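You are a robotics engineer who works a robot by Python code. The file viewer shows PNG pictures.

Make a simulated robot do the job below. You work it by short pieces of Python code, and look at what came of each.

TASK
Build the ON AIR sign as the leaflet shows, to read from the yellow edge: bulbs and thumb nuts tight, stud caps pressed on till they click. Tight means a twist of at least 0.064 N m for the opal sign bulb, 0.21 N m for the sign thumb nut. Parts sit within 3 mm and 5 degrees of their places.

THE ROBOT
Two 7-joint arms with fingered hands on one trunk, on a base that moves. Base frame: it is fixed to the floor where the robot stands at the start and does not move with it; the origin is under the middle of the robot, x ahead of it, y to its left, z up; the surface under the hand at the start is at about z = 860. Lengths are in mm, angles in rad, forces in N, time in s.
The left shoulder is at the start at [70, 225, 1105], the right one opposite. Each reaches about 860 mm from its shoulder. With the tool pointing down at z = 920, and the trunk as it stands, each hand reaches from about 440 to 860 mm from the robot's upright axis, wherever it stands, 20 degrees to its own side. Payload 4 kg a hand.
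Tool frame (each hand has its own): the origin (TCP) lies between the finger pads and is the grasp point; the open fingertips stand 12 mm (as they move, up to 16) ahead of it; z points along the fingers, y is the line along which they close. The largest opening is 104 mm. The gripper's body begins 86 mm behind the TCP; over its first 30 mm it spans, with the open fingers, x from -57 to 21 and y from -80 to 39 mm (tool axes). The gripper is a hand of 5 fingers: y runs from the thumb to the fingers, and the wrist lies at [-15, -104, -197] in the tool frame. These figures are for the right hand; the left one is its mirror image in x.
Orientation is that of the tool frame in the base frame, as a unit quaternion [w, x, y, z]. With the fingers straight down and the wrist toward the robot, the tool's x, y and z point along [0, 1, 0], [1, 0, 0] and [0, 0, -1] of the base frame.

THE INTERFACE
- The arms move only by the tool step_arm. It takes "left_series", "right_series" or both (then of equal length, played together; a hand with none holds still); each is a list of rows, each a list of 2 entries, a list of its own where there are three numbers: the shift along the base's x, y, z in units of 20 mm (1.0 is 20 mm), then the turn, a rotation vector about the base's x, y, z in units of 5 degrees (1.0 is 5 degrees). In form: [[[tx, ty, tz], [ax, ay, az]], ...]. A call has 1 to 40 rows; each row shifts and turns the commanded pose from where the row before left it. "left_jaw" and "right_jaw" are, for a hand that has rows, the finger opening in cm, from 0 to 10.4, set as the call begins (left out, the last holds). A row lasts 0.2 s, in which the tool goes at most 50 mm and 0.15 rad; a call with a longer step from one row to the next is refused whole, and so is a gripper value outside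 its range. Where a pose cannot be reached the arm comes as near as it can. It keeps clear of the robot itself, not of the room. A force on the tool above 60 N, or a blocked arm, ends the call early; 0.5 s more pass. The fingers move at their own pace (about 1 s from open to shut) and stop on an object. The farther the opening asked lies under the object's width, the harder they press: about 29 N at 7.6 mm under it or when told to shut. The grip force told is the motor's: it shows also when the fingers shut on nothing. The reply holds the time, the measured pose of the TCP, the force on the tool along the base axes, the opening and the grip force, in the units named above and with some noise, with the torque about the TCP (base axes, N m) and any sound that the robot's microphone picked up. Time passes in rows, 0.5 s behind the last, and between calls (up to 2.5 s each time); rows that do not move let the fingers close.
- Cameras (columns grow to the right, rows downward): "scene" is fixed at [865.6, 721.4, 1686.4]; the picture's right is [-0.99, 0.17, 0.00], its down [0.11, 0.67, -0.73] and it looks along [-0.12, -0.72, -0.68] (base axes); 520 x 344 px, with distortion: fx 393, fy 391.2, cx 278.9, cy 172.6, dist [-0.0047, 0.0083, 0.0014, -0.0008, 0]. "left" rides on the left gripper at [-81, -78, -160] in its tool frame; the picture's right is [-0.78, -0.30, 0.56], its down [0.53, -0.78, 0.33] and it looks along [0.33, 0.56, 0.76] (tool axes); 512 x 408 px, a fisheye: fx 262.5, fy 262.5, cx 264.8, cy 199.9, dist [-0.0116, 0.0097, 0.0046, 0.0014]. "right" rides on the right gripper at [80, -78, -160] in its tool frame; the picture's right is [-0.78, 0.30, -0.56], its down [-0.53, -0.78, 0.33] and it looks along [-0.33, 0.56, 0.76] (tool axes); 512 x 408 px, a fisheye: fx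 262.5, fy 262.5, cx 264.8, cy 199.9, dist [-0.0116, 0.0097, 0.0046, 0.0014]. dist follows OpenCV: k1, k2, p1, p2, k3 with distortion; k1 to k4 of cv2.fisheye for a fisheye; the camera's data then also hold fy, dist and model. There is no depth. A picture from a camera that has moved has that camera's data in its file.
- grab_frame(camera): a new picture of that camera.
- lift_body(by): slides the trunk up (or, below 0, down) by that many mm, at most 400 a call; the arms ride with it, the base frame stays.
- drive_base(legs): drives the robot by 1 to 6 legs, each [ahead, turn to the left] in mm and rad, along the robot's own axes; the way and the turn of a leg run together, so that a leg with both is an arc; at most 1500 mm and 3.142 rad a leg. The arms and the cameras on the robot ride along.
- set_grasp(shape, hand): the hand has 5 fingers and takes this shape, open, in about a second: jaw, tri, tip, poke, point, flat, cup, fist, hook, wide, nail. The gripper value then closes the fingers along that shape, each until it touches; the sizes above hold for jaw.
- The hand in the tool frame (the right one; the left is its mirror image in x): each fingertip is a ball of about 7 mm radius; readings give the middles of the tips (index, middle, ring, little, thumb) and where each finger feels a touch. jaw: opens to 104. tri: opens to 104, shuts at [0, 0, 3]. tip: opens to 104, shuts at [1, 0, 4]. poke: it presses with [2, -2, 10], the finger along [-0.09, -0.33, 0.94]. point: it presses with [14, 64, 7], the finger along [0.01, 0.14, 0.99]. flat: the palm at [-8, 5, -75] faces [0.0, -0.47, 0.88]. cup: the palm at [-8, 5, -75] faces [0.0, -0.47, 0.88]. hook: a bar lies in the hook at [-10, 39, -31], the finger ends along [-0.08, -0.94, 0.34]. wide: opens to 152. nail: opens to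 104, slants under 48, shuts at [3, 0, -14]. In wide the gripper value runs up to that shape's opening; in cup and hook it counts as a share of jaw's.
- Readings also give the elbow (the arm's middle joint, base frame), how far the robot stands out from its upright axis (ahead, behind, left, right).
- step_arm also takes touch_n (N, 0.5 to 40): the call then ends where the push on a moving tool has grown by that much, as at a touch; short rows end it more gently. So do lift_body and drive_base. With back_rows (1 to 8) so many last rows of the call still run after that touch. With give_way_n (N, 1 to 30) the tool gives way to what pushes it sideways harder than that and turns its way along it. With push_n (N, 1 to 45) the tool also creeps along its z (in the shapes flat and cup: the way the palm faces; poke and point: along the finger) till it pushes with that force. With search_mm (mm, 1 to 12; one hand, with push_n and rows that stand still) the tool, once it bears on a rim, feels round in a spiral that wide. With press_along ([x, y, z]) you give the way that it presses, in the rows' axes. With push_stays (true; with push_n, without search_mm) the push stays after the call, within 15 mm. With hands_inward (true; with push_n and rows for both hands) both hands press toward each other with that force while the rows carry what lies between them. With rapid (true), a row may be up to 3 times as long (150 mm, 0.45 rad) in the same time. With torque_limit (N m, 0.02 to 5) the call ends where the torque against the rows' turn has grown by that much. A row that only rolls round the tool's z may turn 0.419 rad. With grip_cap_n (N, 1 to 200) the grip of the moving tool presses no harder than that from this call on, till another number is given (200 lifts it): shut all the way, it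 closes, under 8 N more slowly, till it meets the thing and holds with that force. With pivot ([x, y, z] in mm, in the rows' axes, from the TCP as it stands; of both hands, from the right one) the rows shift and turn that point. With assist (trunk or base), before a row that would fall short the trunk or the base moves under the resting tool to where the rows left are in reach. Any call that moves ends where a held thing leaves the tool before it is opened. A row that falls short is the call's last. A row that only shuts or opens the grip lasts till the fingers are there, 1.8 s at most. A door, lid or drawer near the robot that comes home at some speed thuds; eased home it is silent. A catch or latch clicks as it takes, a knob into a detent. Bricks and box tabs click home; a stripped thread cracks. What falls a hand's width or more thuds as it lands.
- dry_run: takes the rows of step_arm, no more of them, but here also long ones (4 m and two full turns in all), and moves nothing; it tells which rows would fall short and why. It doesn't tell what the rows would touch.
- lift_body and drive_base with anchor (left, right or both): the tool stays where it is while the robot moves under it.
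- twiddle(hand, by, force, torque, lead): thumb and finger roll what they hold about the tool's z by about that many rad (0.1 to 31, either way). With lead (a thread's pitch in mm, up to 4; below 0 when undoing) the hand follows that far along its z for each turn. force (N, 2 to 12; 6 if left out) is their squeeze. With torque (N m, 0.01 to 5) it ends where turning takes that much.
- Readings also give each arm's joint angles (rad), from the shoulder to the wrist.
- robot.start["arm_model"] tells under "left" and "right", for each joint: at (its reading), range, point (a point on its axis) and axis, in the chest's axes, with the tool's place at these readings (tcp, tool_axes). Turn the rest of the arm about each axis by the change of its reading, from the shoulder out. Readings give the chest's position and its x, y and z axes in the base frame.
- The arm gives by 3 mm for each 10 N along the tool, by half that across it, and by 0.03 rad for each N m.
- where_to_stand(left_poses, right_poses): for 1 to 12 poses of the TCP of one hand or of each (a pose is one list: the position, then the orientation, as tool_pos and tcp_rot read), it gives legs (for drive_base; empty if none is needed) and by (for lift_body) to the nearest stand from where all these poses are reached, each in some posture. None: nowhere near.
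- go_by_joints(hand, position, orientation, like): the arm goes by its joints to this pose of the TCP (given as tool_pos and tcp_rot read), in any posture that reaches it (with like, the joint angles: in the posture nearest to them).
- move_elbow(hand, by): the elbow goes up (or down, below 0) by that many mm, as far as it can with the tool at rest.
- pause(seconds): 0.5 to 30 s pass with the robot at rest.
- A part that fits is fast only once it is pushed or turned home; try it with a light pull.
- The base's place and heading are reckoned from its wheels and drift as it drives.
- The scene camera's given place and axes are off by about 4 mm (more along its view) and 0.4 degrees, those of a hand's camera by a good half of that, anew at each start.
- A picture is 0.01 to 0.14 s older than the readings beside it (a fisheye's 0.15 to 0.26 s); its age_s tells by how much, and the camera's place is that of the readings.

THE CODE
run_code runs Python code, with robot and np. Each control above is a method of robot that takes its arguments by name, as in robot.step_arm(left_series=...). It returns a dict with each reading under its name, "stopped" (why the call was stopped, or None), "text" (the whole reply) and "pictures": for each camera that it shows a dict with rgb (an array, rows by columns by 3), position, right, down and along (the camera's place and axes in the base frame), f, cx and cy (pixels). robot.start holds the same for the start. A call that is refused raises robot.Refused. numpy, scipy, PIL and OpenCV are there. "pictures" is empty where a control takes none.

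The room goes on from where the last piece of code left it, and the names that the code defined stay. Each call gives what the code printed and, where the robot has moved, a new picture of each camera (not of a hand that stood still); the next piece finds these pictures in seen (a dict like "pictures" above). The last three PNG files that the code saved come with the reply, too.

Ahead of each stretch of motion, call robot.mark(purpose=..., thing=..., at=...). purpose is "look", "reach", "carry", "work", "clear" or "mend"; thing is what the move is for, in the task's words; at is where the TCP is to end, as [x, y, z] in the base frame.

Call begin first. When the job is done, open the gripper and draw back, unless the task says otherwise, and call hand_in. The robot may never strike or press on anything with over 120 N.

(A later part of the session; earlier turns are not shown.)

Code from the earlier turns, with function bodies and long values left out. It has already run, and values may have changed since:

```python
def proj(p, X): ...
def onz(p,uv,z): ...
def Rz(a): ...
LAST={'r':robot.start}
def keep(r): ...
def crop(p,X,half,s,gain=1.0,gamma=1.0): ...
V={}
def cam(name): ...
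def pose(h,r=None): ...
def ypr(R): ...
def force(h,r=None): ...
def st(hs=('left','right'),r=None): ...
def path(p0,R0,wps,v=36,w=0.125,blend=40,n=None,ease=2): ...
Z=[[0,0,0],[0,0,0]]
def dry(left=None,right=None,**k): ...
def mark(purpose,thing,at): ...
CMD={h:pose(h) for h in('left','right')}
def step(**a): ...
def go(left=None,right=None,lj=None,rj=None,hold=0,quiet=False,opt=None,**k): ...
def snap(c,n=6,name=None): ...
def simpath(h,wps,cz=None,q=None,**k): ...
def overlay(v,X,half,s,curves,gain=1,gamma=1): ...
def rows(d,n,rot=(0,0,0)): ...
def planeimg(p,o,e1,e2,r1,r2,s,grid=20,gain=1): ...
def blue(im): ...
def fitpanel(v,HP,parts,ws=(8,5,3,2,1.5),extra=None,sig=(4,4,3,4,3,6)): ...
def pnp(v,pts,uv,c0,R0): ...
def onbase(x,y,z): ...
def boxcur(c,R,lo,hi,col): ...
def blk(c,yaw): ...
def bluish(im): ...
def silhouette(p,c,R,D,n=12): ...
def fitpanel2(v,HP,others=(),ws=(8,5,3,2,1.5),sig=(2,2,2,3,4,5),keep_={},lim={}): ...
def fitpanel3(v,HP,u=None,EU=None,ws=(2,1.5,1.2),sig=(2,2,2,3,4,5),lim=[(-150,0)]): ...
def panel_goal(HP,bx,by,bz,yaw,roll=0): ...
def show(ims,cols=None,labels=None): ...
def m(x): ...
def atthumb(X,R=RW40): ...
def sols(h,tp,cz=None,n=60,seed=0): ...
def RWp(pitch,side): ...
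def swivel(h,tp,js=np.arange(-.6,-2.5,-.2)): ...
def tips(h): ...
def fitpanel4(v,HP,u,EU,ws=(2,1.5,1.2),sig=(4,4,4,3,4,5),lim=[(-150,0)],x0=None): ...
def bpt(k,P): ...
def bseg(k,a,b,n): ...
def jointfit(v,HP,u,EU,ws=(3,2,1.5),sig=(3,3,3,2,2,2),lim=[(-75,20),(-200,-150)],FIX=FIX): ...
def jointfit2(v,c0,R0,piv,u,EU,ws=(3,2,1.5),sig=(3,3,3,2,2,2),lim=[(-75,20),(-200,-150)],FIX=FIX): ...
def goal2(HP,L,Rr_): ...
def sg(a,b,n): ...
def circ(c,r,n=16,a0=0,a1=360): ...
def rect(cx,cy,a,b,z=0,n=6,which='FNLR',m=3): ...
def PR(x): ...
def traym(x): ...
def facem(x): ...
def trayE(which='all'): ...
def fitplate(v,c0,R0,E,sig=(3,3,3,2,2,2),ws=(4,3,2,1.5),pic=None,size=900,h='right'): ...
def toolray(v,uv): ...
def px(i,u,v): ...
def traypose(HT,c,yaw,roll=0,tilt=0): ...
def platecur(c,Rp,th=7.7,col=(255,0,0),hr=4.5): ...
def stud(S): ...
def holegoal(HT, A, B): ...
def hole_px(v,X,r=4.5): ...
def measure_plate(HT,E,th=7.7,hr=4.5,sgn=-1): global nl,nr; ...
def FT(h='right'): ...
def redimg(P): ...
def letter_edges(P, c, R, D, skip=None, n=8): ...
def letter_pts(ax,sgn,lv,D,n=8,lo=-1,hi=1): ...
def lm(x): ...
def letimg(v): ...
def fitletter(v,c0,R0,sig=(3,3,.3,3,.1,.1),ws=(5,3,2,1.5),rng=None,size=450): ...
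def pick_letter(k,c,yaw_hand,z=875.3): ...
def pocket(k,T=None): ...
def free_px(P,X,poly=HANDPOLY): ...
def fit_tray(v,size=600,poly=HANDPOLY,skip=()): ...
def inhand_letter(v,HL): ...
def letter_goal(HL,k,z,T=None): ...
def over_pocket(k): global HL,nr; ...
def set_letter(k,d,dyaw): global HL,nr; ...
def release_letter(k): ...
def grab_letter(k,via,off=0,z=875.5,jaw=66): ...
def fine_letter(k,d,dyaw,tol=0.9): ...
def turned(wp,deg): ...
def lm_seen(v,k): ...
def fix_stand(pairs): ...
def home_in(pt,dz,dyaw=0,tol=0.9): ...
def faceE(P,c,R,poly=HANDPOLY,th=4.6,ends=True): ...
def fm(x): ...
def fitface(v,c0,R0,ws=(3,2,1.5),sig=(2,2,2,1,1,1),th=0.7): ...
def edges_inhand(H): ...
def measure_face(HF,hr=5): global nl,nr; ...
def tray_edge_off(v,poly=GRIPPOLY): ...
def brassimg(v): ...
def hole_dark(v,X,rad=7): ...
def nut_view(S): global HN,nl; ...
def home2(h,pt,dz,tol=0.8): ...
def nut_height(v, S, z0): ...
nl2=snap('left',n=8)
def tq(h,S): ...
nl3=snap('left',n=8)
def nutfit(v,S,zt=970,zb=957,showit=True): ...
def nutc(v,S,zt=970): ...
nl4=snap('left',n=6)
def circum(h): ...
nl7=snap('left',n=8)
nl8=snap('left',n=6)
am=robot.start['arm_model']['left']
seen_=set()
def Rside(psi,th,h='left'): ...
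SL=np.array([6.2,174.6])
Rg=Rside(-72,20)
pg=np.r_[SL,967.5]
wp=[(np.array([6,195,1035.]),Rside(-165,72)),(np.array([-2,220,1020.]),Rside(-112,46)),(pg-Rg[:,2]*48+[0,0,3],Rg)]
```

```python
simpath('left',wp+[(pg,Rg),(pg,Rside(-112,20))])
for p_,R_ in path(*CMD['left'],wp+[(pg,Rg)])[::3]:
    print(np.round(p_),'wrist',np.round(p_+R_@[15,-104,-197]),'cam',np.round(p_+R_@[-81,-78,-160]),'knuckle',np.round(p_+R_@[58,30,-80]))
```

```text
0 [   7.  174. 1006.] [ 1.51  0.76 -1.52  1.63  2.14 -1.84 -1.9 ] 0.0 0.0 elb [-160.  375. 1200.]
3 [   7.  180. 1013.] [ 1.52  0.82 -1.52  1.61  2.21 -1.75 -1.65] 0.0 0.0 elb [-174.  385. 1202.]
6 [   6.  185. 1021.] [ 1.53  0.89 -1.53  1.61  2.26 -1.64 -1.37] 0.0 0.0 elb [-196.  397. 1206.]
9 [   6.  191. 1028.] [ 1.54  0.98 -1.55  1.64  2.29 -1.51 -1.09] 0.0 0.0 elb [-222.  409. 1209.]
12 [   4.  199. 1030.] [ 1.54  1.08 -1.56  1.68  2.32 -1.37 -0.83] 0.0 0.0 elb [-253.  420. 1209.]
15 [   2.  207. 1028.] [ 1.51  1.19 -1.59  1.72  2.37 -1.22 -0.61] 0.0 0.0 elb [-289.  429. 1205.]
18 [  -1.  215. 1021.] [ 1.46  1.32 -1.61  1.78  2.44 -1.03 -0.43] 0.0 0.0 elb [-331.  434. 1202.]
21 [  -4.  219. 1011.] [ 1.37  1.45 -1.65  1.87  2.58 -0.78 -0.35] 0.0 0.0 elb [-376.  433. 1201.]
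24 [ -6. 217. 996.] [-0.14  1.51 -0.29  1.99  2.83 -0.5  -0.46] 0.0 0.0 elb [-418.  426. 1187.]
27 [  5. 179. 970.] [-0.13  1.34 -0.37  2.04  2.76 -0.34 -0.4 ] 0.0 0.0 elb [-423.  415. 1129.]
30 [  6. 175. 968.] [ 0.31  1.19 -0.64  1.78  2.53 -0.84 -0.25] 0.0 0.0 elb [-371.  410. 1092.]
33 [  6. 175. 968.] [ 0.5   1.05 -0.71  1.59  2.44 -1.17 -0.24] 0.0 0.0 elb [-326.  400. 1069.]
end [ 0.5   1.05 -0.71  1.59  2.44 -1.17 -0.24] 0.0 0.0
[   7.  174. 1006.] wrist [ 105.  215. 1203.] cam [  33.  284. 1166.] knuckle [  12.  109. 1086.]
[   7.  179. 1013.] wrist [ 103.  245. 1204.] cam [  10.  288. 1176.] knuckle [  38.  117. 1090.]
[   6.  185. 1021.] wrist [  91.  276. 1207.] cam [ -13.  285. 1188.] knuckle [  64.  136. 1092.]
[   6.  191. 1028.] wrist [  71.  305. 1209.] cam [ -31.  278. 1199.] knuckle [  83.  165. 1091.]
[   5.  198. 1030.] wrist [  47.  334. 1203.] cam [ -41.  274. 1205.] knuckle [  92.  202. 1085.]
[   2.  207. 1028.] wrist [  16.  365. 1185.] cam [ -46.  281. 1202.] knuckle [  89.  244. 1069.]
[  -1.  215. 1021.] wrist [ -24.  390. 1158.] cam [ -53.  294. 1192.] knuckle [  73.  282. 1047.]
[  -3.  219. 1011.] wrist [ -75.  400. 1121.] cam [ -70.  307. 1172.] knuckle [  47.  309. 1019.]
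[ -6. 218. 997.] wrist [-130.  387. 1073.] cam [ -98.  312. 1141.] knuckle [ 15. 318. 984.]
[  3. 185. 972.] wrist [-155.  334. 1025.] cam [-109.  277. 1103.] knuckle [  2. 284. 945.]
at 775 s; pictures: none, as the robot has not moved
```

```python
P=cam(nl8); u0,v0=proj(P,np.r_[7,150,965]); p,R=V[nl8]['pose']
def toolpt(cx,cy,x):
    uv=np.array([u0-90+cx/5,v0-90+cy/5]); A=onz(P,uv,1000.); B=onz(P,uv,1100.)
    a=R.T@(A-p); b=R.T@(B-p); t=(x-a[0])/(b[0]-a[0]); return np.round(a+t*(b-a),1)
for n,c,x in (('idx tip',(450,248),-8.7),('idx DIP',(395,192),-8.7),('idx PIP',(310,100),-8.7),('mid tip',(368,298),8.9),('mid DIP',(300,235),8.9),('mid PIP',(200,130),8.9),('th tip',(535,588),0),('th IP',(500,615),0),('th MP',(350,660),0)): print(n,toolpt(*c,x))
Rg=Rside(-86,35); pg=np.r_[SL,967.8]
wp=[(np.array([8,190,1030.]),Rside(-170,76)),(np.array([6,208,1022.]),Rside(-122,55)),(pg-Rg[:,2]*45,Rg)]
dry(left=wp+[(pg,Rg),(pg,Rside(-116,35))])
simpath('left',wp+[(pg,Rg),(pg,Rside(-116,35))])
```

```text
idx tip [-8.7 27.3  3.6]
idx DIP [-8.7 33.6 -8.5]
idx PIP [ -8.7  44.2 -25.4]
mid tip [ 8.9 28.8  5. ]
mid DIP [ 8.9 36.2 -9.9]
mid PIP [  8.9  49.  -29.7]
th tip [  0.  -27.2   8. ]
th IP [  0.  -32.3  -5.4]
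th MP [  0.  -40.4 -43.1]
30 rows: every row is in reach
left fingertips at the last pose, as now bent (base frame): [[817.0, 110.0, 973.0], [827.0, 114.0, 958.0], [864.0, 170.0, 979.0], [875.0, 176.0, 974.0], [799.0, 163.0, 966.0]]
0 [   7.  174. 1006.] [ 1.51  0.77 -1.52  1.63  2.13 -1.83 -1.9 ] 0.0 0.0 elb [-161.  375. 1200.]
3 [   7.  179. 1013.] [ 1.51  0.82 -1.52  1.62  2.2  -1.74 -1.65] 0.0 0.0 elb [-176.  386. 1202.]
6 [   8.  183. 1020.] [ 1.53  0.9  -1.53  1.64  2.24 -1.61 -1.37] 0.0 0.0 elb [-199.  399. 1205.]
9 [   8.  188. 1025.] [ 1.54  0.99 -1.54  1.68  2.26 -1.47 -1.09] 0.0 0.0 elb [-226.  411. 1209.]
12 [   7.  195. 1027.] [ 1.54  1.09 -1.56  1.72  2.28 -1.32 -0.81] 0.0 0.0 elb [-255.  421. 1209.]
15 [   7.  202. 1025.] [ 1.52  1.19 -1.58  1.75  2.31 -1.18 -0.57] 0.0 0.0 elb [-288.  429. 1207.]
18 [   6.  207. 1018.] [ 1.47  1.31 -1.61  1.82  2.35 -0.98 -0.36] 0.0 0.0 elb [-327.  434. 1203.]
21 [   5.  210. 1005.] [ 1.39  1.43 -1.65  1.92  2.44 -0.72 -0.24] 0.0 0.0 elb [-370.  434. 1201.]
24 [  6. 181. 972.] [ 1.27  1.45 -1.72  2.03  2.57 -0.39 -0.25] 0.0 0.0 elb [-378.  433. 1194.]
27 [  6. 175. 968.] [ 1.28  1.27 -1.67  1.78  2.64 -0.81 -0.44] 0.0 0.0 elb [-321.  432. 1179.]
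end [ 1.29  1.21 -1.66  1.69  2.64 -0.94 -0.49] 0.0 0.0
at 775 s; pictures: scene
```

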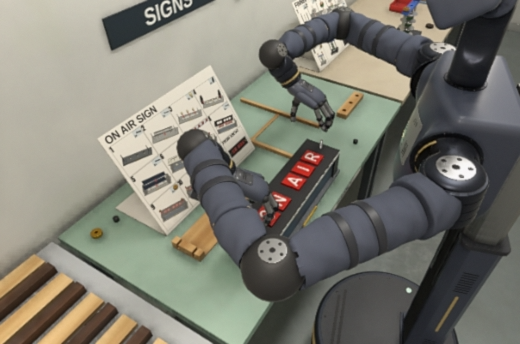

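```python
mark('mend','left thumb nut',pg)
keep(robot.set_grasp(shape='tip',hand='left'))
r=go(left=wp,lj=46,hold=1)
nl9=snap('left',n=6); S9=nutc(nl9,SL); print(r['left_fingertips'])
p,R=pose('left')
cur=[(circ(np.r_[SL,z],14.7,32),(255,0,0)) for z in (970,961.5)]+[(circ(np.r_[SL,z],3.7,32),(255,0,255)) for z in (985,970)]+[(circ(p+R@np.array(r['left_fingertips'][i]),7,24),(0,255,0)) for i in (0,1,4)]
show([crop(cam(nl9),np.r_[SL,970]+[0,20,0],70,6,1.3,.7),overlay(nl9,np.r_[SL,970]+[0,20,0],70,6,cur,1.3,.7)],2)
```

```text
left p [  4.  210.5 992.8] ypr [  4.   -0.1 -55.1] F [0.7 0.2 0. ] T [ 0.    0.01 -0.03] gap 46.2 grip 0.0 elb [-398.  431. 1200.] q [ 1.28  1.52 -1.66  2.    2.58 -0.48 -0.22]
  stopped: None | clock: 781.4 | left joints allow a turn about the tool's z of: [0.175, 0.0] | chest z 1214.2
nut [  6.2 174.2] in tool [-2.1 -0.3 42.9] n 41 rms 0.28
[[-0.5, 30.5, 4.4], [8.8, -3.5, -46.9], [25.5, -7.1, -56.3], [35.5, -8.3, -62.4], [0.5, -31.2, 3.2]]
at 781 s; pictures: scene, left, v109.png
```

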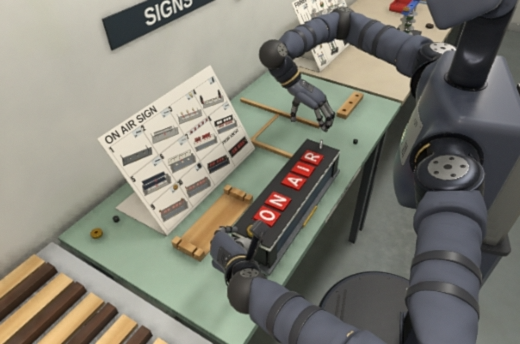

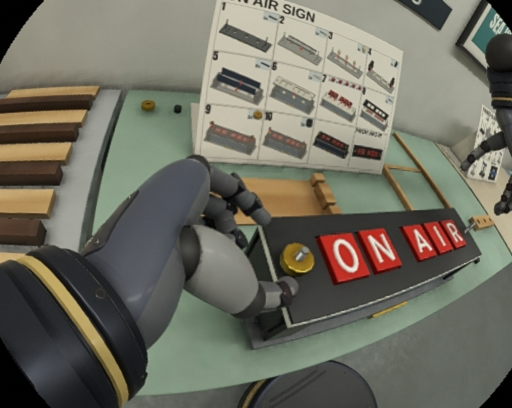

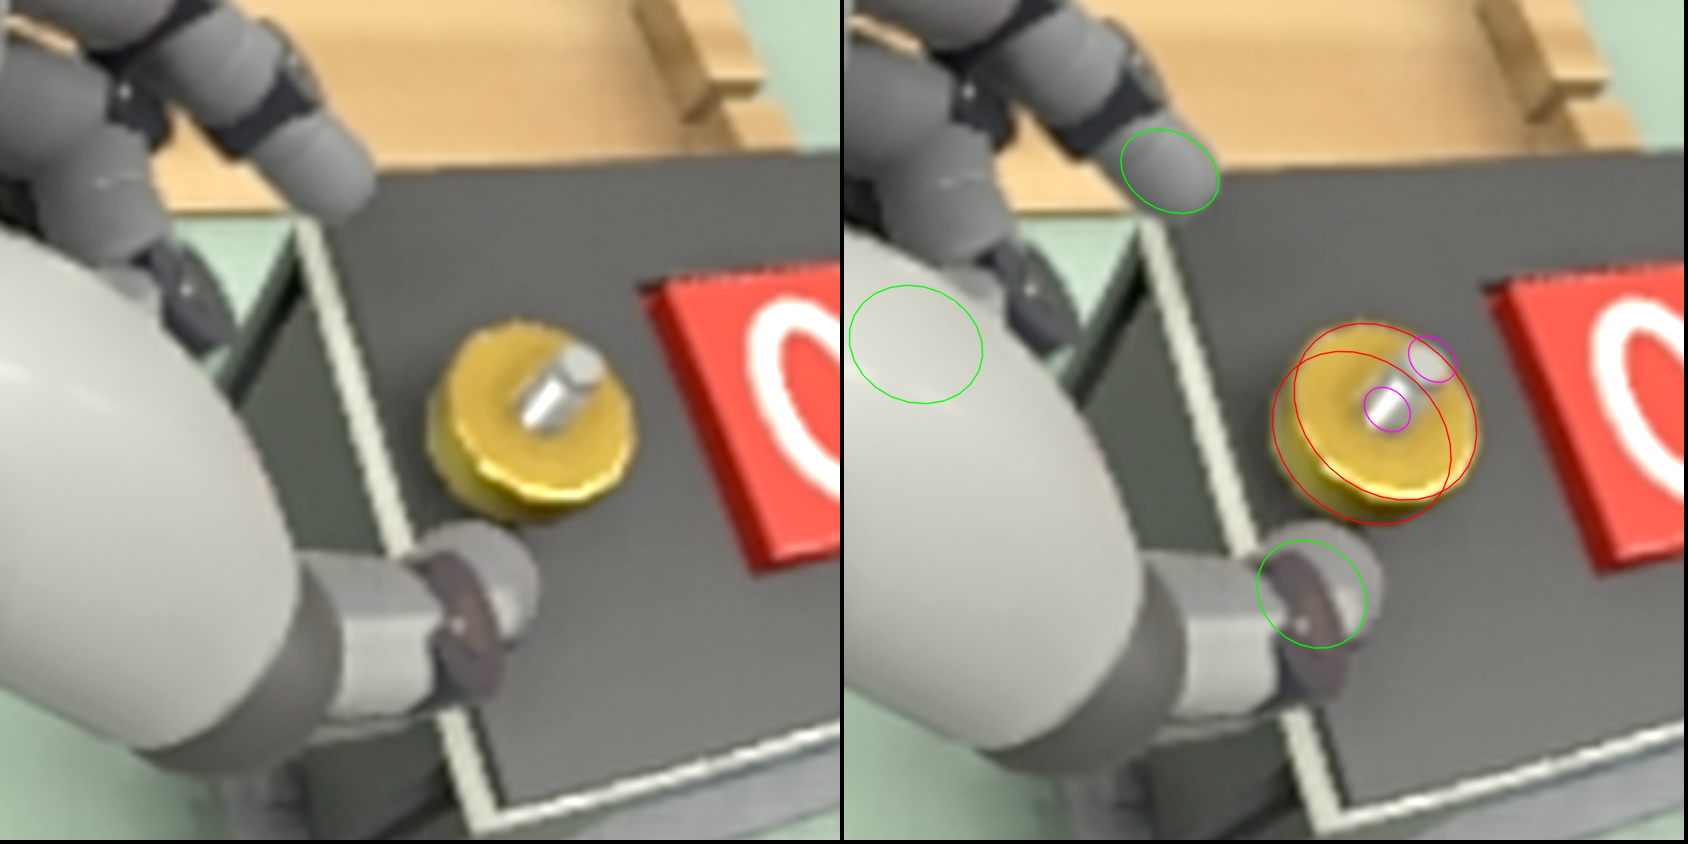

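```python
SL=np.array([6.2,174.3])
P=cam(nl9); u0,v0=proj(P,np.r_[6.2,174.6,970]+[0,20,0]); p,R=V[nl9]['pose']
def toolpt2(cx,cy,x):
    uv=np.array([u0-70+cx/6,v0-70+cy/6]); A=onz(P,uv,1000.); B=onz(P,uv,1050.)
    a=R.T@(A-p); b=R.T@(B-p); t=(x-a[0])/(b[0]-a[0]); return np.round(a+t*(b-a),1)
print('mid joint',toolpt2(185,295,9),toolpt2(130,100,9),'thumb',toolpt2(470,590,0),'idx',toolpt2(325,170,0))
pg=np.r_[SL,966.5]-3.8*Rg[:,2]
mark('reach','left thumb nut',pg)
d=pg-CMD['left'][0]
r=step(left_series=rows(d*.8,4)+rows(d*.2,2)+[Z],touch_n=3,left_jaw=4.2); st('left')
nl10=snap('left',n=6); S10=nutc(nl10,SL); print(r['left_fingertips'])
def sideview(v,S,h='left'):
    r=V[v]['r']; p,R=V[v]['pose']; T=[p+R@np.array(r[h+'_fingertips'][i]) for i in (0,4)]
    m=(T[0]+T[1])/2; e=np.r_[S[:2],m[2]]-m; zt=R[:,2]*[1,1,0]; zt/=np.linalg.norm(zt)
    print('tips z',np.round([T[0][2],T[1][2]],1),'axis ahead of tips %.1f'%(e@zt),'toward index %.1f'%(e@R[:,1]))
    cur=[(circ(np.r_[S[:2],z],14.7,32),(255,0,0)) for z in (970,961.5)]+[(circ(np.r_[S[:2],z],3.7,32),(255,0,255)) for z in (985,970)]+[(circ(t,7,24),(0,255,0)) for t in T]
    show([crop(cam(v),np.r_[S[:2],970],55,7,1.3,.7),overlay(v,np.r_[S[:2],970],55,7,cur,1.3,.7)],2)
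sideview(nl10,S10)
```

```text
mid joint [  9.    8.7 -23.3] [  9.   37.9 -23. ] thumb [  0. -31.   3.] idx [ 0.  31.1  5.2]
left p [  5.8 176.  969.7] ypr [  3.8  -0.3 -55. ] F [0.1 1.  0.8] T [ 0.01 -0.01 -0.01] gap 43.0 grip 0.1 elb [-378.  435. 1195.] q [ 1.22  1.45 -1.69  2.05  2.54 -0.34 -0.22]
  stopped: None | clock: 783.6 | left joints allow a turn about the tool's z of: [0.0, 0.0] | chest z 1214.2
nut [  7.1 172.5] in tool [-2.3  1.1  2.8] n 41 rms 0.36
[[-0.5, 28.0, 3.7], [8.8, -3.5, -46.9], [24.7, -7.7, -54.6], [35.5, -8.3, -62.4], [-0.1, -29.9, 3.0]]
tips z [967.9 968.2] axis ahead of tips 0.7 toward index 2.0
at 784 s; pictures: scene, left, v110.png
```

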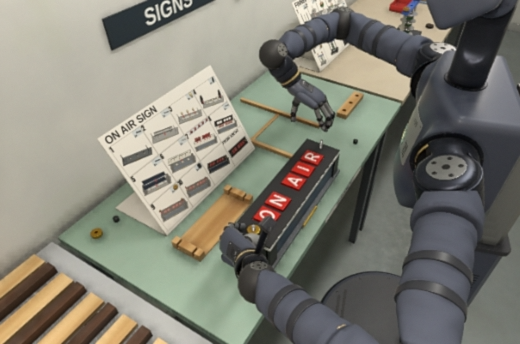

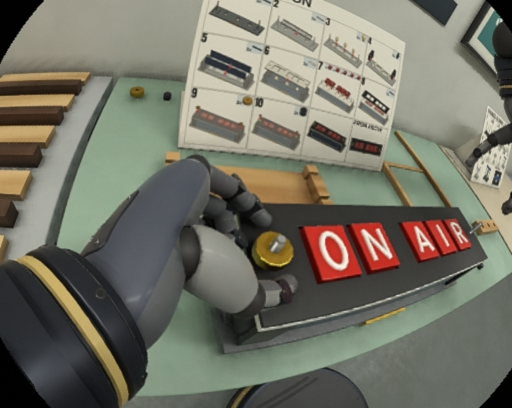

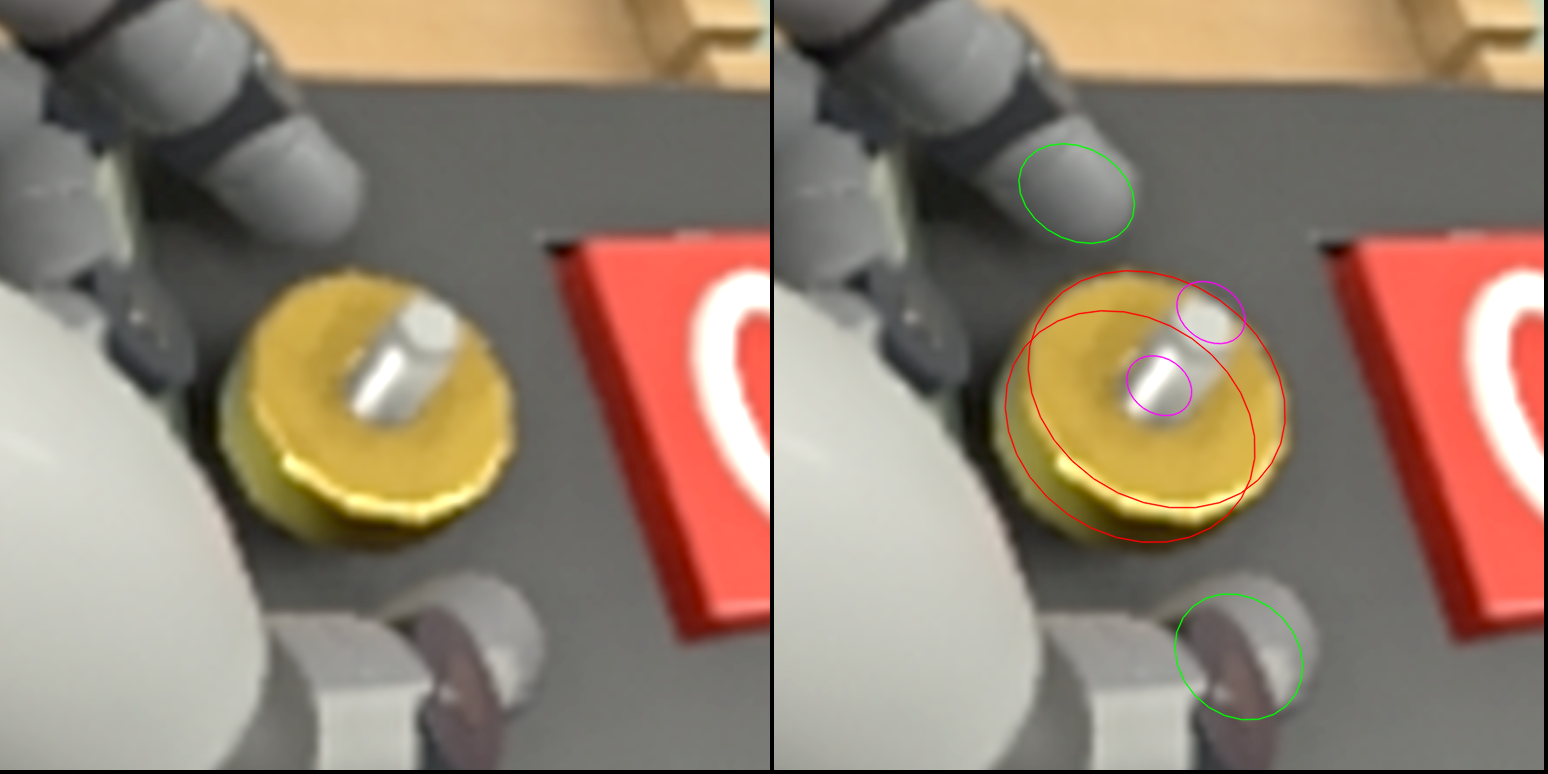

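```python
SLn=np.array([6.6,173.3])
def tq2(h,S):
    r=LAST['r']; p,R=pose(h); F,T=force(h); tp=np.array(r[h+'_fingertips'])
    m=p+R@((tp[0]+tp[4])/2)
    Ta=T[2]+np.cross(np.r_[p[:2]-S[:2],0]/1000,F)[2]; Tm=T[2]+np.cross(np.r_[(p-m)[:2],0]/1000,F)[2]
    zt=R[:,2]*[1,1,0]; zt/=np.linalg.norm(zt); e=np.r_[S[:2],m[2]]-m
    print('yaw %.1f'%ypr(R)[0],'tips z %.1f'%m[2],'axis ahead %.1f side %.1f'%(e@zt,e@R[:,1]),'F along,side,up',np.round([F@zt,F@R[:,1],F[2]],1),'T',np.round(T,2),'T axis %.3f (mid %.3f)'%(Ta,Tm),'gap',r[h+'_finger_gap'],'grip',r[h+'_gripper_force'],'\n   tips',tp[[0,4]].tolist(),'touch',r.get(h+'_touch'),r['stopped'],[l for l in r['text'].split('\n') if 'sound' in l or 'hear' in l])
    return Ta
r=step(left_series=rows([0.3,0.3,-0.9],1)+[Z]*3,left_jaw=0); tq2('left',SLn)
```

```text
yaw 3.8 tips z 966.9 axis ahead 1.4 side 4.3 F along,side,up [1.2 0.4 0.2] T [-0.    0.05 -0.01] T axis -0.011 (mid -0.015) gap 26.7 grip 24.6 
   tips [[-0.7, 15.8, 3.2], [-1.3, -22.5, 3.0]] touch [[-1.2, 13.2, 2.9], None, None, None, [0.7, -18.5, 5.9]] None []
at 785 s; pictures: scene, left
```

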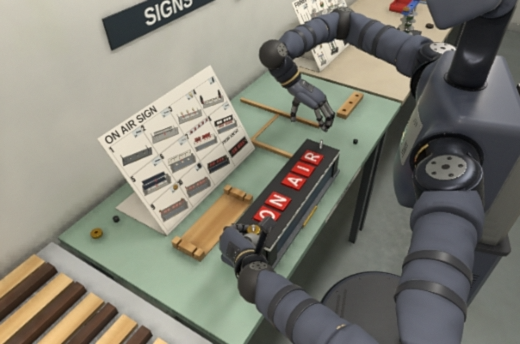

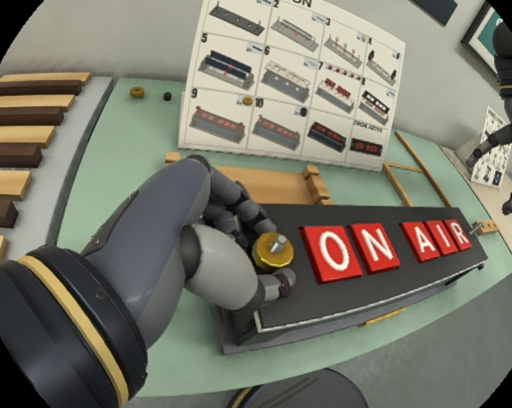

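```python
def swing(h,S,deg,n,**k):
    p,R=CMD[h]; c=np.r_[S[:2],0]-np.r_[pose(h)[0][:2],0]; out=[]
    for i in range(n):
        a0,a1=np.radians([-deg*i/n,-deg*(i+1)/n]); d=-(Rz(a1)-Rz(a0))@c
        out+=rows(d,1,[0,0,-deg/n])
    return step(**{h+'_series':out},**k)
nl11=snap('left',n=4)
mark('work','left thumb nut',pg)
r=swing('left',np.array([5.5,173.3]),5,3); tq2('left',SLn)
nl12=snap('left',n=4)
show([crop(cam(v),np.r_[SLn,970],55,7,1.3,.7) for v in (nl11,nl12)],2)
```

```text
yaw -0.8 tips z 967.6 axis ahead -0.4 side 2.2 F along,side,up [4.4 0.5 1.9] T [-0.04 -0.07  0.13] T axis 0.125 (mid 0.115) gap 17.0 grip 28.3 
   tips [[-0.6, 12.1, 2.7], [-0.6, -18.3, 1.9]] touch [[-0.5, 11.7, 2.2], None, None, None, [-0.6, -17.2, 2.7]] None []
at 786 s; pictures: scene, left, v111.png
```

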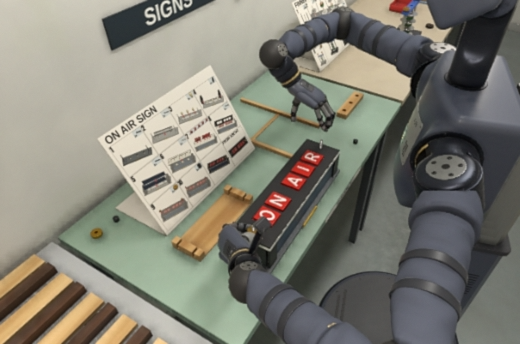

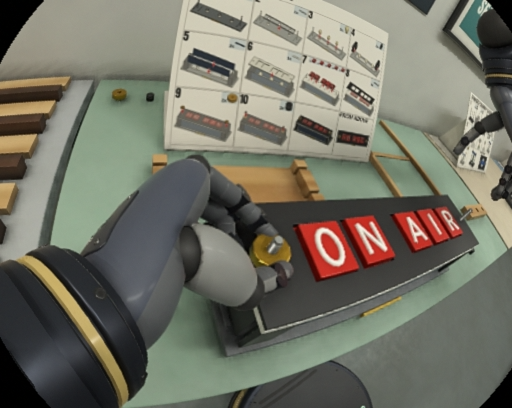

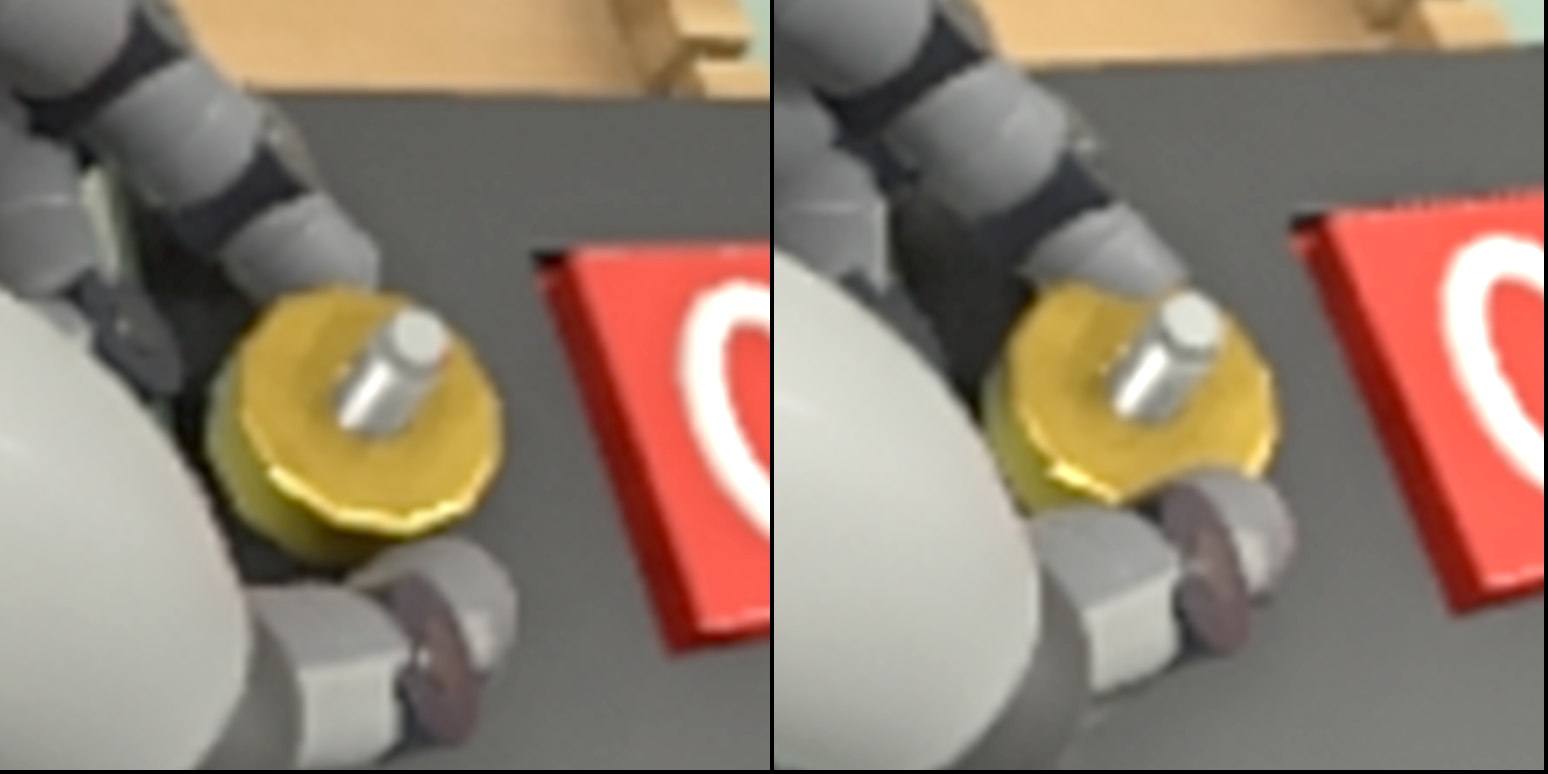

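```python
r=swing('left',np.array([5.5,173.3]),5,3); tq2('left',SLn)
```

```text
yaw -5.8 tips z 966.7 axis ahead -0.0 side 2.6 F along,side,up [ 3.4  0.8 -0.8] T [-0.01 -0.13  0.26] T axis 0.256 (mid 0.247) gap 17.0 grip 28.5 
   tips [[-0.6, 12.1, 2.7], [-1.5, -18.0, 3.3]] touch [[-1.1, 11.1, 3.1], None, None, None, [-1.7, -16.9, 1.1]] None []
at 787 s; pictures: scene, left
```

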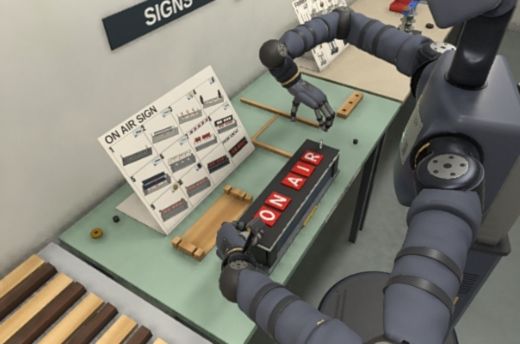

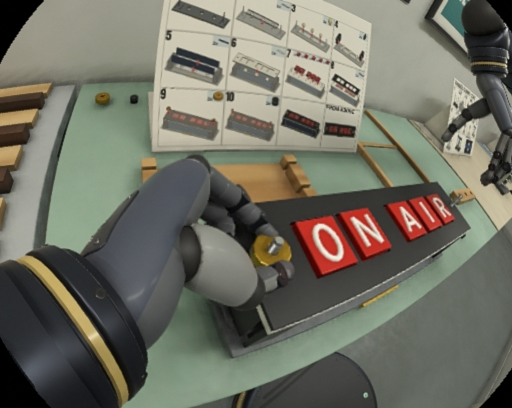

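```python
r=swing('left',np.array([5.5,173.3]),2,2); tq2('left',SLn)
nl13=snap('left',n=4)
show([crop(cam(v),np.r_[SLn,970],55,7,1.3,.7) for v in (nl12,nl13)],2)
```

```text
yaw -7.7 tips z 967.2 axis ahead -4.0 side 1.3 F along,side,up [ 6.3 -0.2 -0.4] T [ 0.02 -0.01  0.05] T axis 0.042 (mid 0.035) gap 16.6 grip 28.5 
   tips [[-0.6, 12.1, 2.7], [-1.5, -17.1, 2.6]] touch [[-1.4, 10.6, 2.8], None, None, None, [-1.9, -16.3, 1.4]] None []
at 788 s; pictures: scene, v112.png
```

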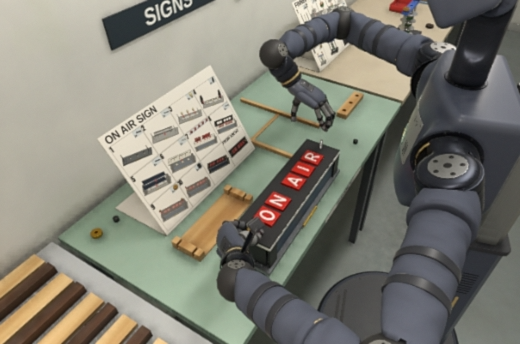

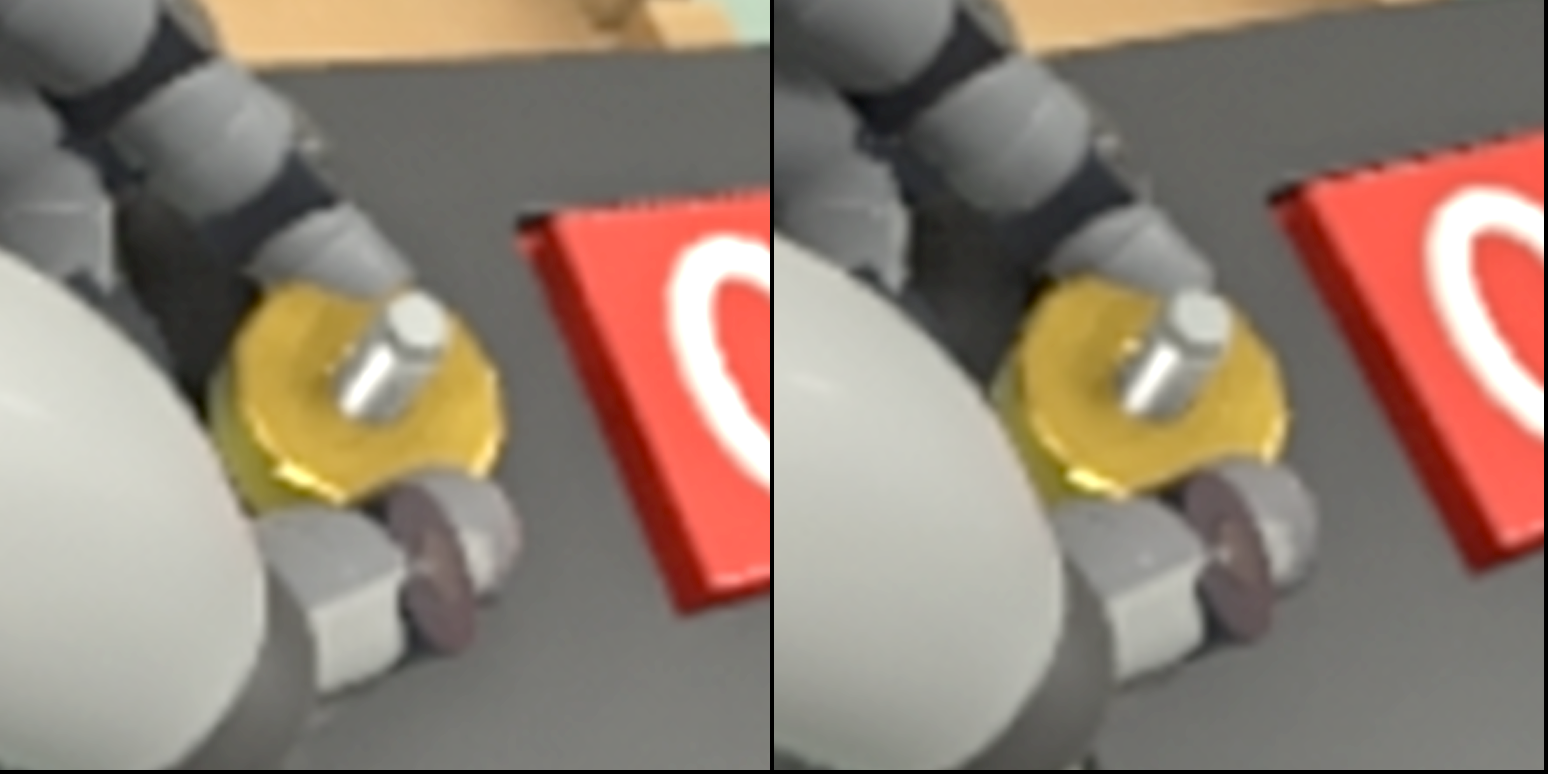

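```python
print([l for l in LAST['r']['text'].split('\n') if not any(l.startswith(k) for k in('left_','right_','chest','trunk','robot x','stands'))])
for i in range(3):
    r=swing('left',np.array([5.5,173.3]),4,2); t=tq2('left',SLn)
    if t>0.225: break
nl14=snap('left',n=4)
show([crop(cam(v),np.r_[SLn,970],55,7,1.3,.7) for v in (nl13,nl14)],2)
```

```text
['clock: 788.0', "left joints allow a turn about the tool's z of: [2.793, -3.316]"]
yaw -11.9 tips z 967.5 axis ahead -3.9 side 1.6 F along,side,up [8.6 1.  0.8] T [-0.01 -0.02  0.18] T axis 0.173 (mid 0.156) gap 16.0 grip 28.8 
   tips [[-0.6, 12.1, 2.7], [-1.5, -17.1, 2.6]] touch [[-1.3, 11.3, 3.1], None, None, None, [-1.2, -16.2, -0.6]] None []
yaw -16.6 tips z 968.7 axis ahead -9.0 side 3.6 F along,side,up [15.3  0.   0.3] T [ 0.01 -0.01  0.09] T axis 0.113 (mid 0.058) gap 14.3 grip 28.8 
   tips [[-1.7, 8.7, 1.8], [-0.7, -12.9, 1.2]] touch [[-2.7, 9.7, 0.3], None, None, None, [0.0, -12.9, -1.9]] None []
yaw -20.7 tips z 968.3 axis ahead -10.4 side 3.5 F along,side,up [17.8 -1.2 -0.3] T [-0.01 -0.07  0.08] T axis 0.102 (mid 0.053) gap 12.8 grip 28.4 
   tips [[-1.7, 8.7, 1.8], [-1.3, -12.0, 1.2]] touch [[-1.6, 10.0, -2.1], None, None, None, [-1.4, -13.2, -6.2]] None []
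at 790 s; pictures: scene, left, v113.png
```

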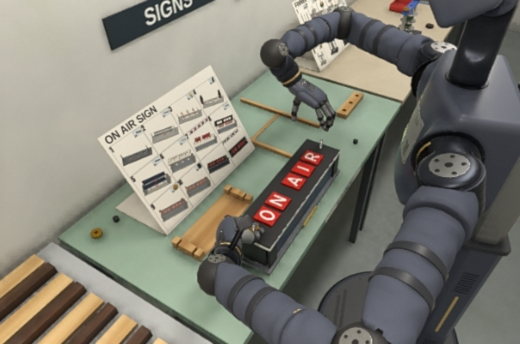

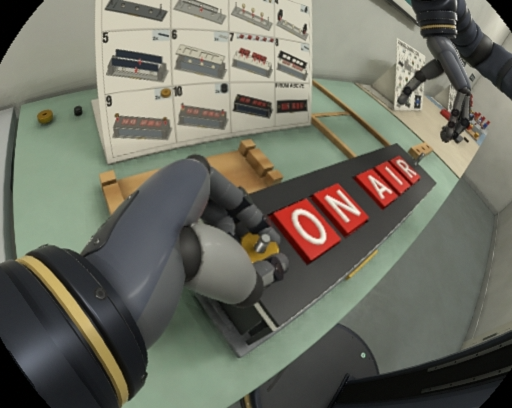

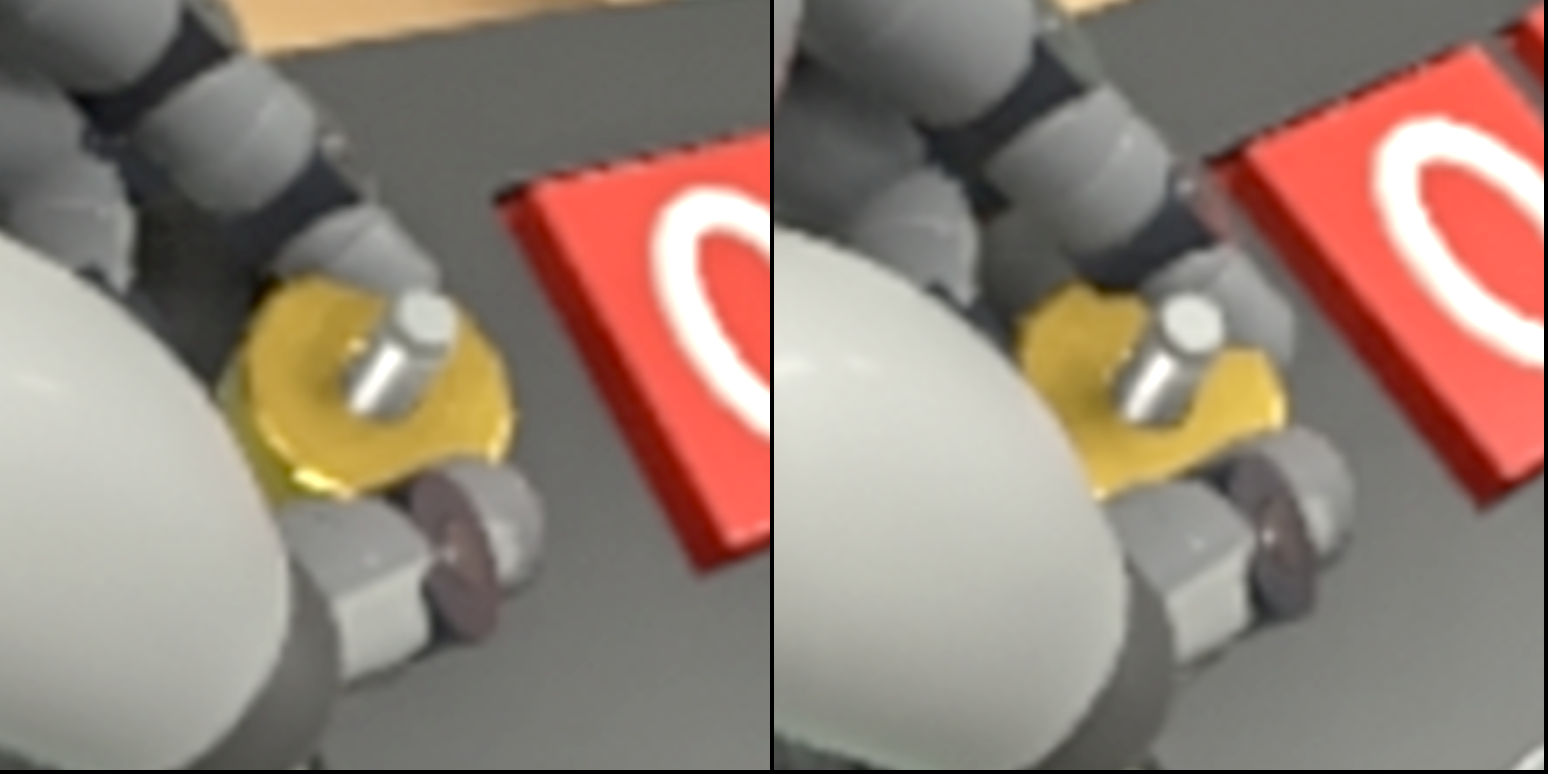

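```python
mark('clear','left thumb nut',pg)
Rn=CMD['left'][1]
r=step(left_series=[Z]+rows(-Rn[:,2]*3,1)+[Z],left_jaw=4.2); tq2('left',SLn)
nl15=snap('left',n=8)
ims=[]
for v in (nl9,nl10,nl11,nl12,nl13,nl14,nl15):
    S_=nutc(v,SLn) if v in (nl9,nl10,nl15) else SLn
    im=planeimg(cam(v),[S_[0],S_[1],970],[1,0,0],[0,-1,0],(-22,22),(-22,22),11,grid=100,gain=1.2); ims.append(im)
show(ims,4)
```

```text
yaw -20.0 tips z 967.0 axis ahead 3.6 side 3.2 F along,side,up [-0.2 -0.8  0.5] T [-0.02  0.02  0.  ] T axis 0.005 (mid 0.002) gap 38.5 grip 0.1 
   tips [[0.1, 28.7, 4.2], [0.6, -30.5, 2.8]] touch None None []
nut [  6.2 174.2] in tool [-2.1 -0.3 42.9] n 41 rms 0.28
nut [  7.2 172.5] in tool [-2.3  1.1  2.8] n 41 rms 0.35
nut [  9. 176.] in tool [-2.2  3.7  2. ] n 41 rms 2.63
at 793 s; pictures: scene, left, v114.png
```

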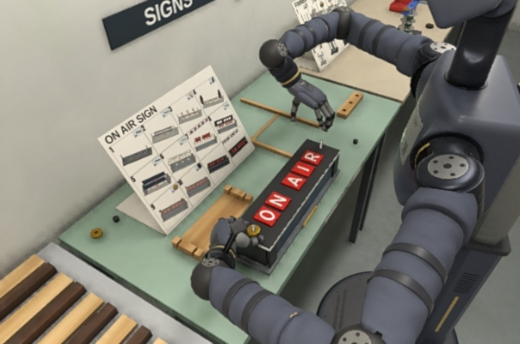

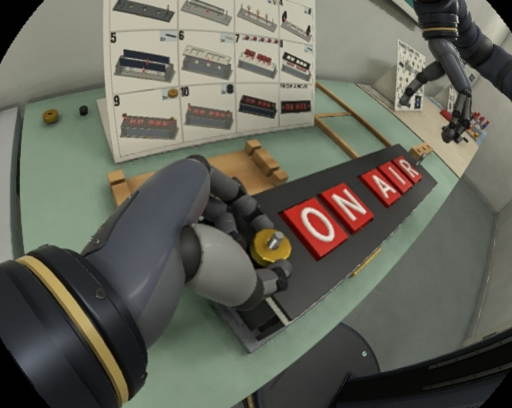

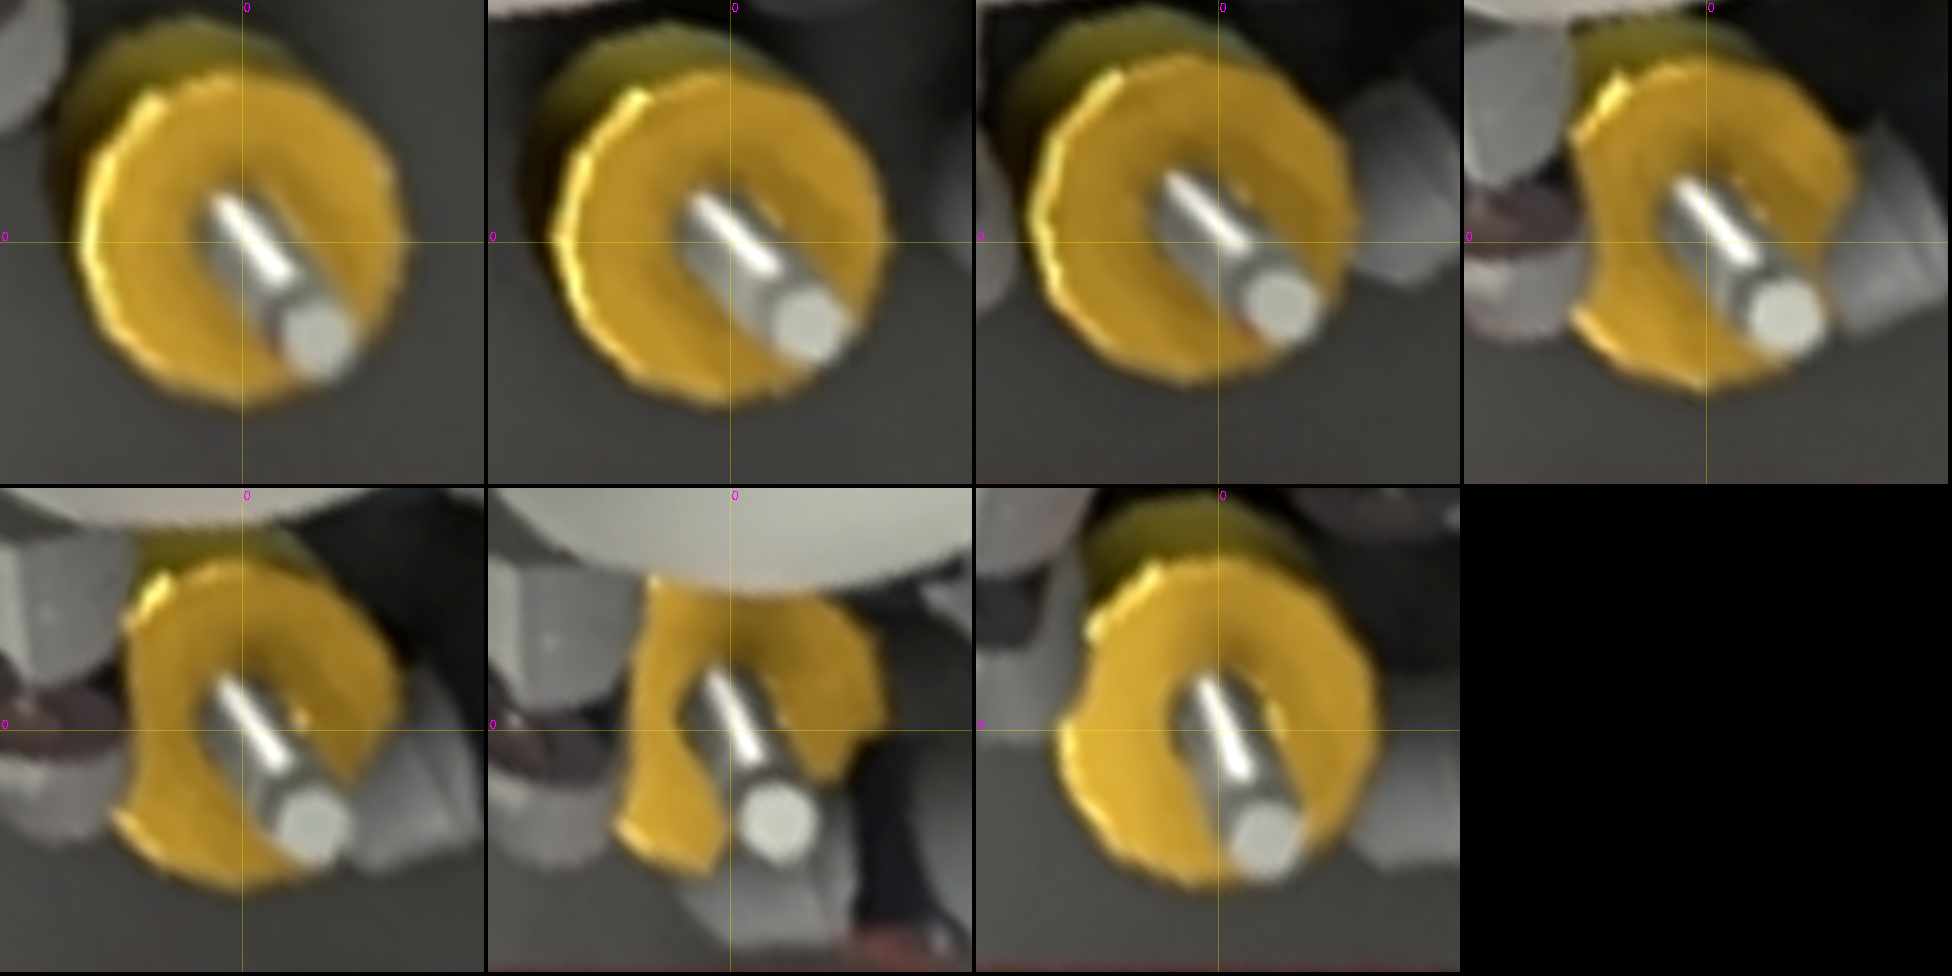

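```python
Rn=CMD['left'][1]; pb=CMD['left'][0]-Rn[:,2]*40
mark('clear','left thumb nut',pb)
r=go(left=[(pb,Rn)])
nl16=snap('left',n=8); S16=nutc(nl16,SLn)
def corners(v,S):
    a,e=nutfit(v,S); pc=V[v]['pose'][0]+V[v]['pose'][1]@np.array([-81 if v[0]=='L' else 80,-78,-160.])
    ac=np.arctan2(pc[1]-S[1],pc[0]-S[0]); da=np.abs((a-ac+np.pi)%(2*np.pi)-np.pi)
    ok=~np.isnan(e)&(da<np.radians(155))&(da>np.radians(75))&(np.abs(e-15)<2)
    A=np.stack([np.ones(ok.sum()),np.cos(a[ok]),np.sin(a[ok]),np.cos(2*a[ok]),np.sin(2*a[ok]),np.cos(12*a[ok]),np.sin(12*a[ok])],1)
    x=np.linalg.lstsq(A,e[ok],rcond=None)[0]; print(v,'corner angle %.1f amp %.2f'%(np.degrees(np.arctan2(x[6],x[5]))/12%30,np.hypot(x[5],x[6])))
for v in (nl2,nl3,nl4,nl7,nl8,nl9,nl10,nl16): corners(v,nutc(v,SLn))
show([planeimg(cam(v),[S_[0],S_[1],970],[1,0,0],[0,-1,0],(-22,22),(-22,22),14,grid=100,gain=1.2) for v,S_ in ((nl9,S9),(nl16,S16))],2)
```

```text
left p [ 19.6 211.4 992.2] ypr [-20.   0. -55.] F [ 0.  -0.2 -0.5] T [-0.04 -0.   -0.01] gap 40.5 grip 0.0 elb [-318.  430. 1182.] q [ 1.29  1.27 -1.6   1.66  2.64 -0.96 -0.43]
  stopped: None | clock: 794.3 | left joints allow a turn about the tool's z of: [1.571, -3.142] | chest z 1215.7
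nut [  7.5 173.3] in tool [-4.7  1.6 45.4] n 41 rms 1.99
nut [  6.7 174.7] in tool [-4.8  0.3 -0.1] n 41 rms 0.41
L_191 corner angle 28.9 amp 0.25
nut [  4.5 174.2] in tool [ 1.4  2.7 -0.4] n 42 rms 0.3
L_193 corner angle 1.2 amp 0.14
nut [  4.1 172.6] in tool [-0.7  1.9 -0.8] n 41 rms 0.3
L_194 corner angle 1.1 amp 0.07
nut [  5.3 173.1] in tool [-15.2  -9.5   3.3] n 42 rms 0.32
L_197 corner angle 28.0 amp 0.12
nut [  5.3 176. ] in tool [-2.4  2.1 34.2] n 42 rms 0.23
L_198 corner angle 27.8 amp 0.05
nut [  6.2 174.2] in tool [-2.1 -0.3 42.9] n 41 rms 0.28
L_199 corner angle 6.4 amp 0.20
nut [  7.2 172.5] in tool [-2.3  1.1  2.8] n 41 rms 0.35
L_200 corner angle 4.7 amp 0.05
nut [  7.5 173.3] in tool [-4.7  1.6 45.4] n 41 rms 1.99
L_206 corner angle 17.8 amp 0.05
at 794 s; pictures: scene, left, v115.png
```

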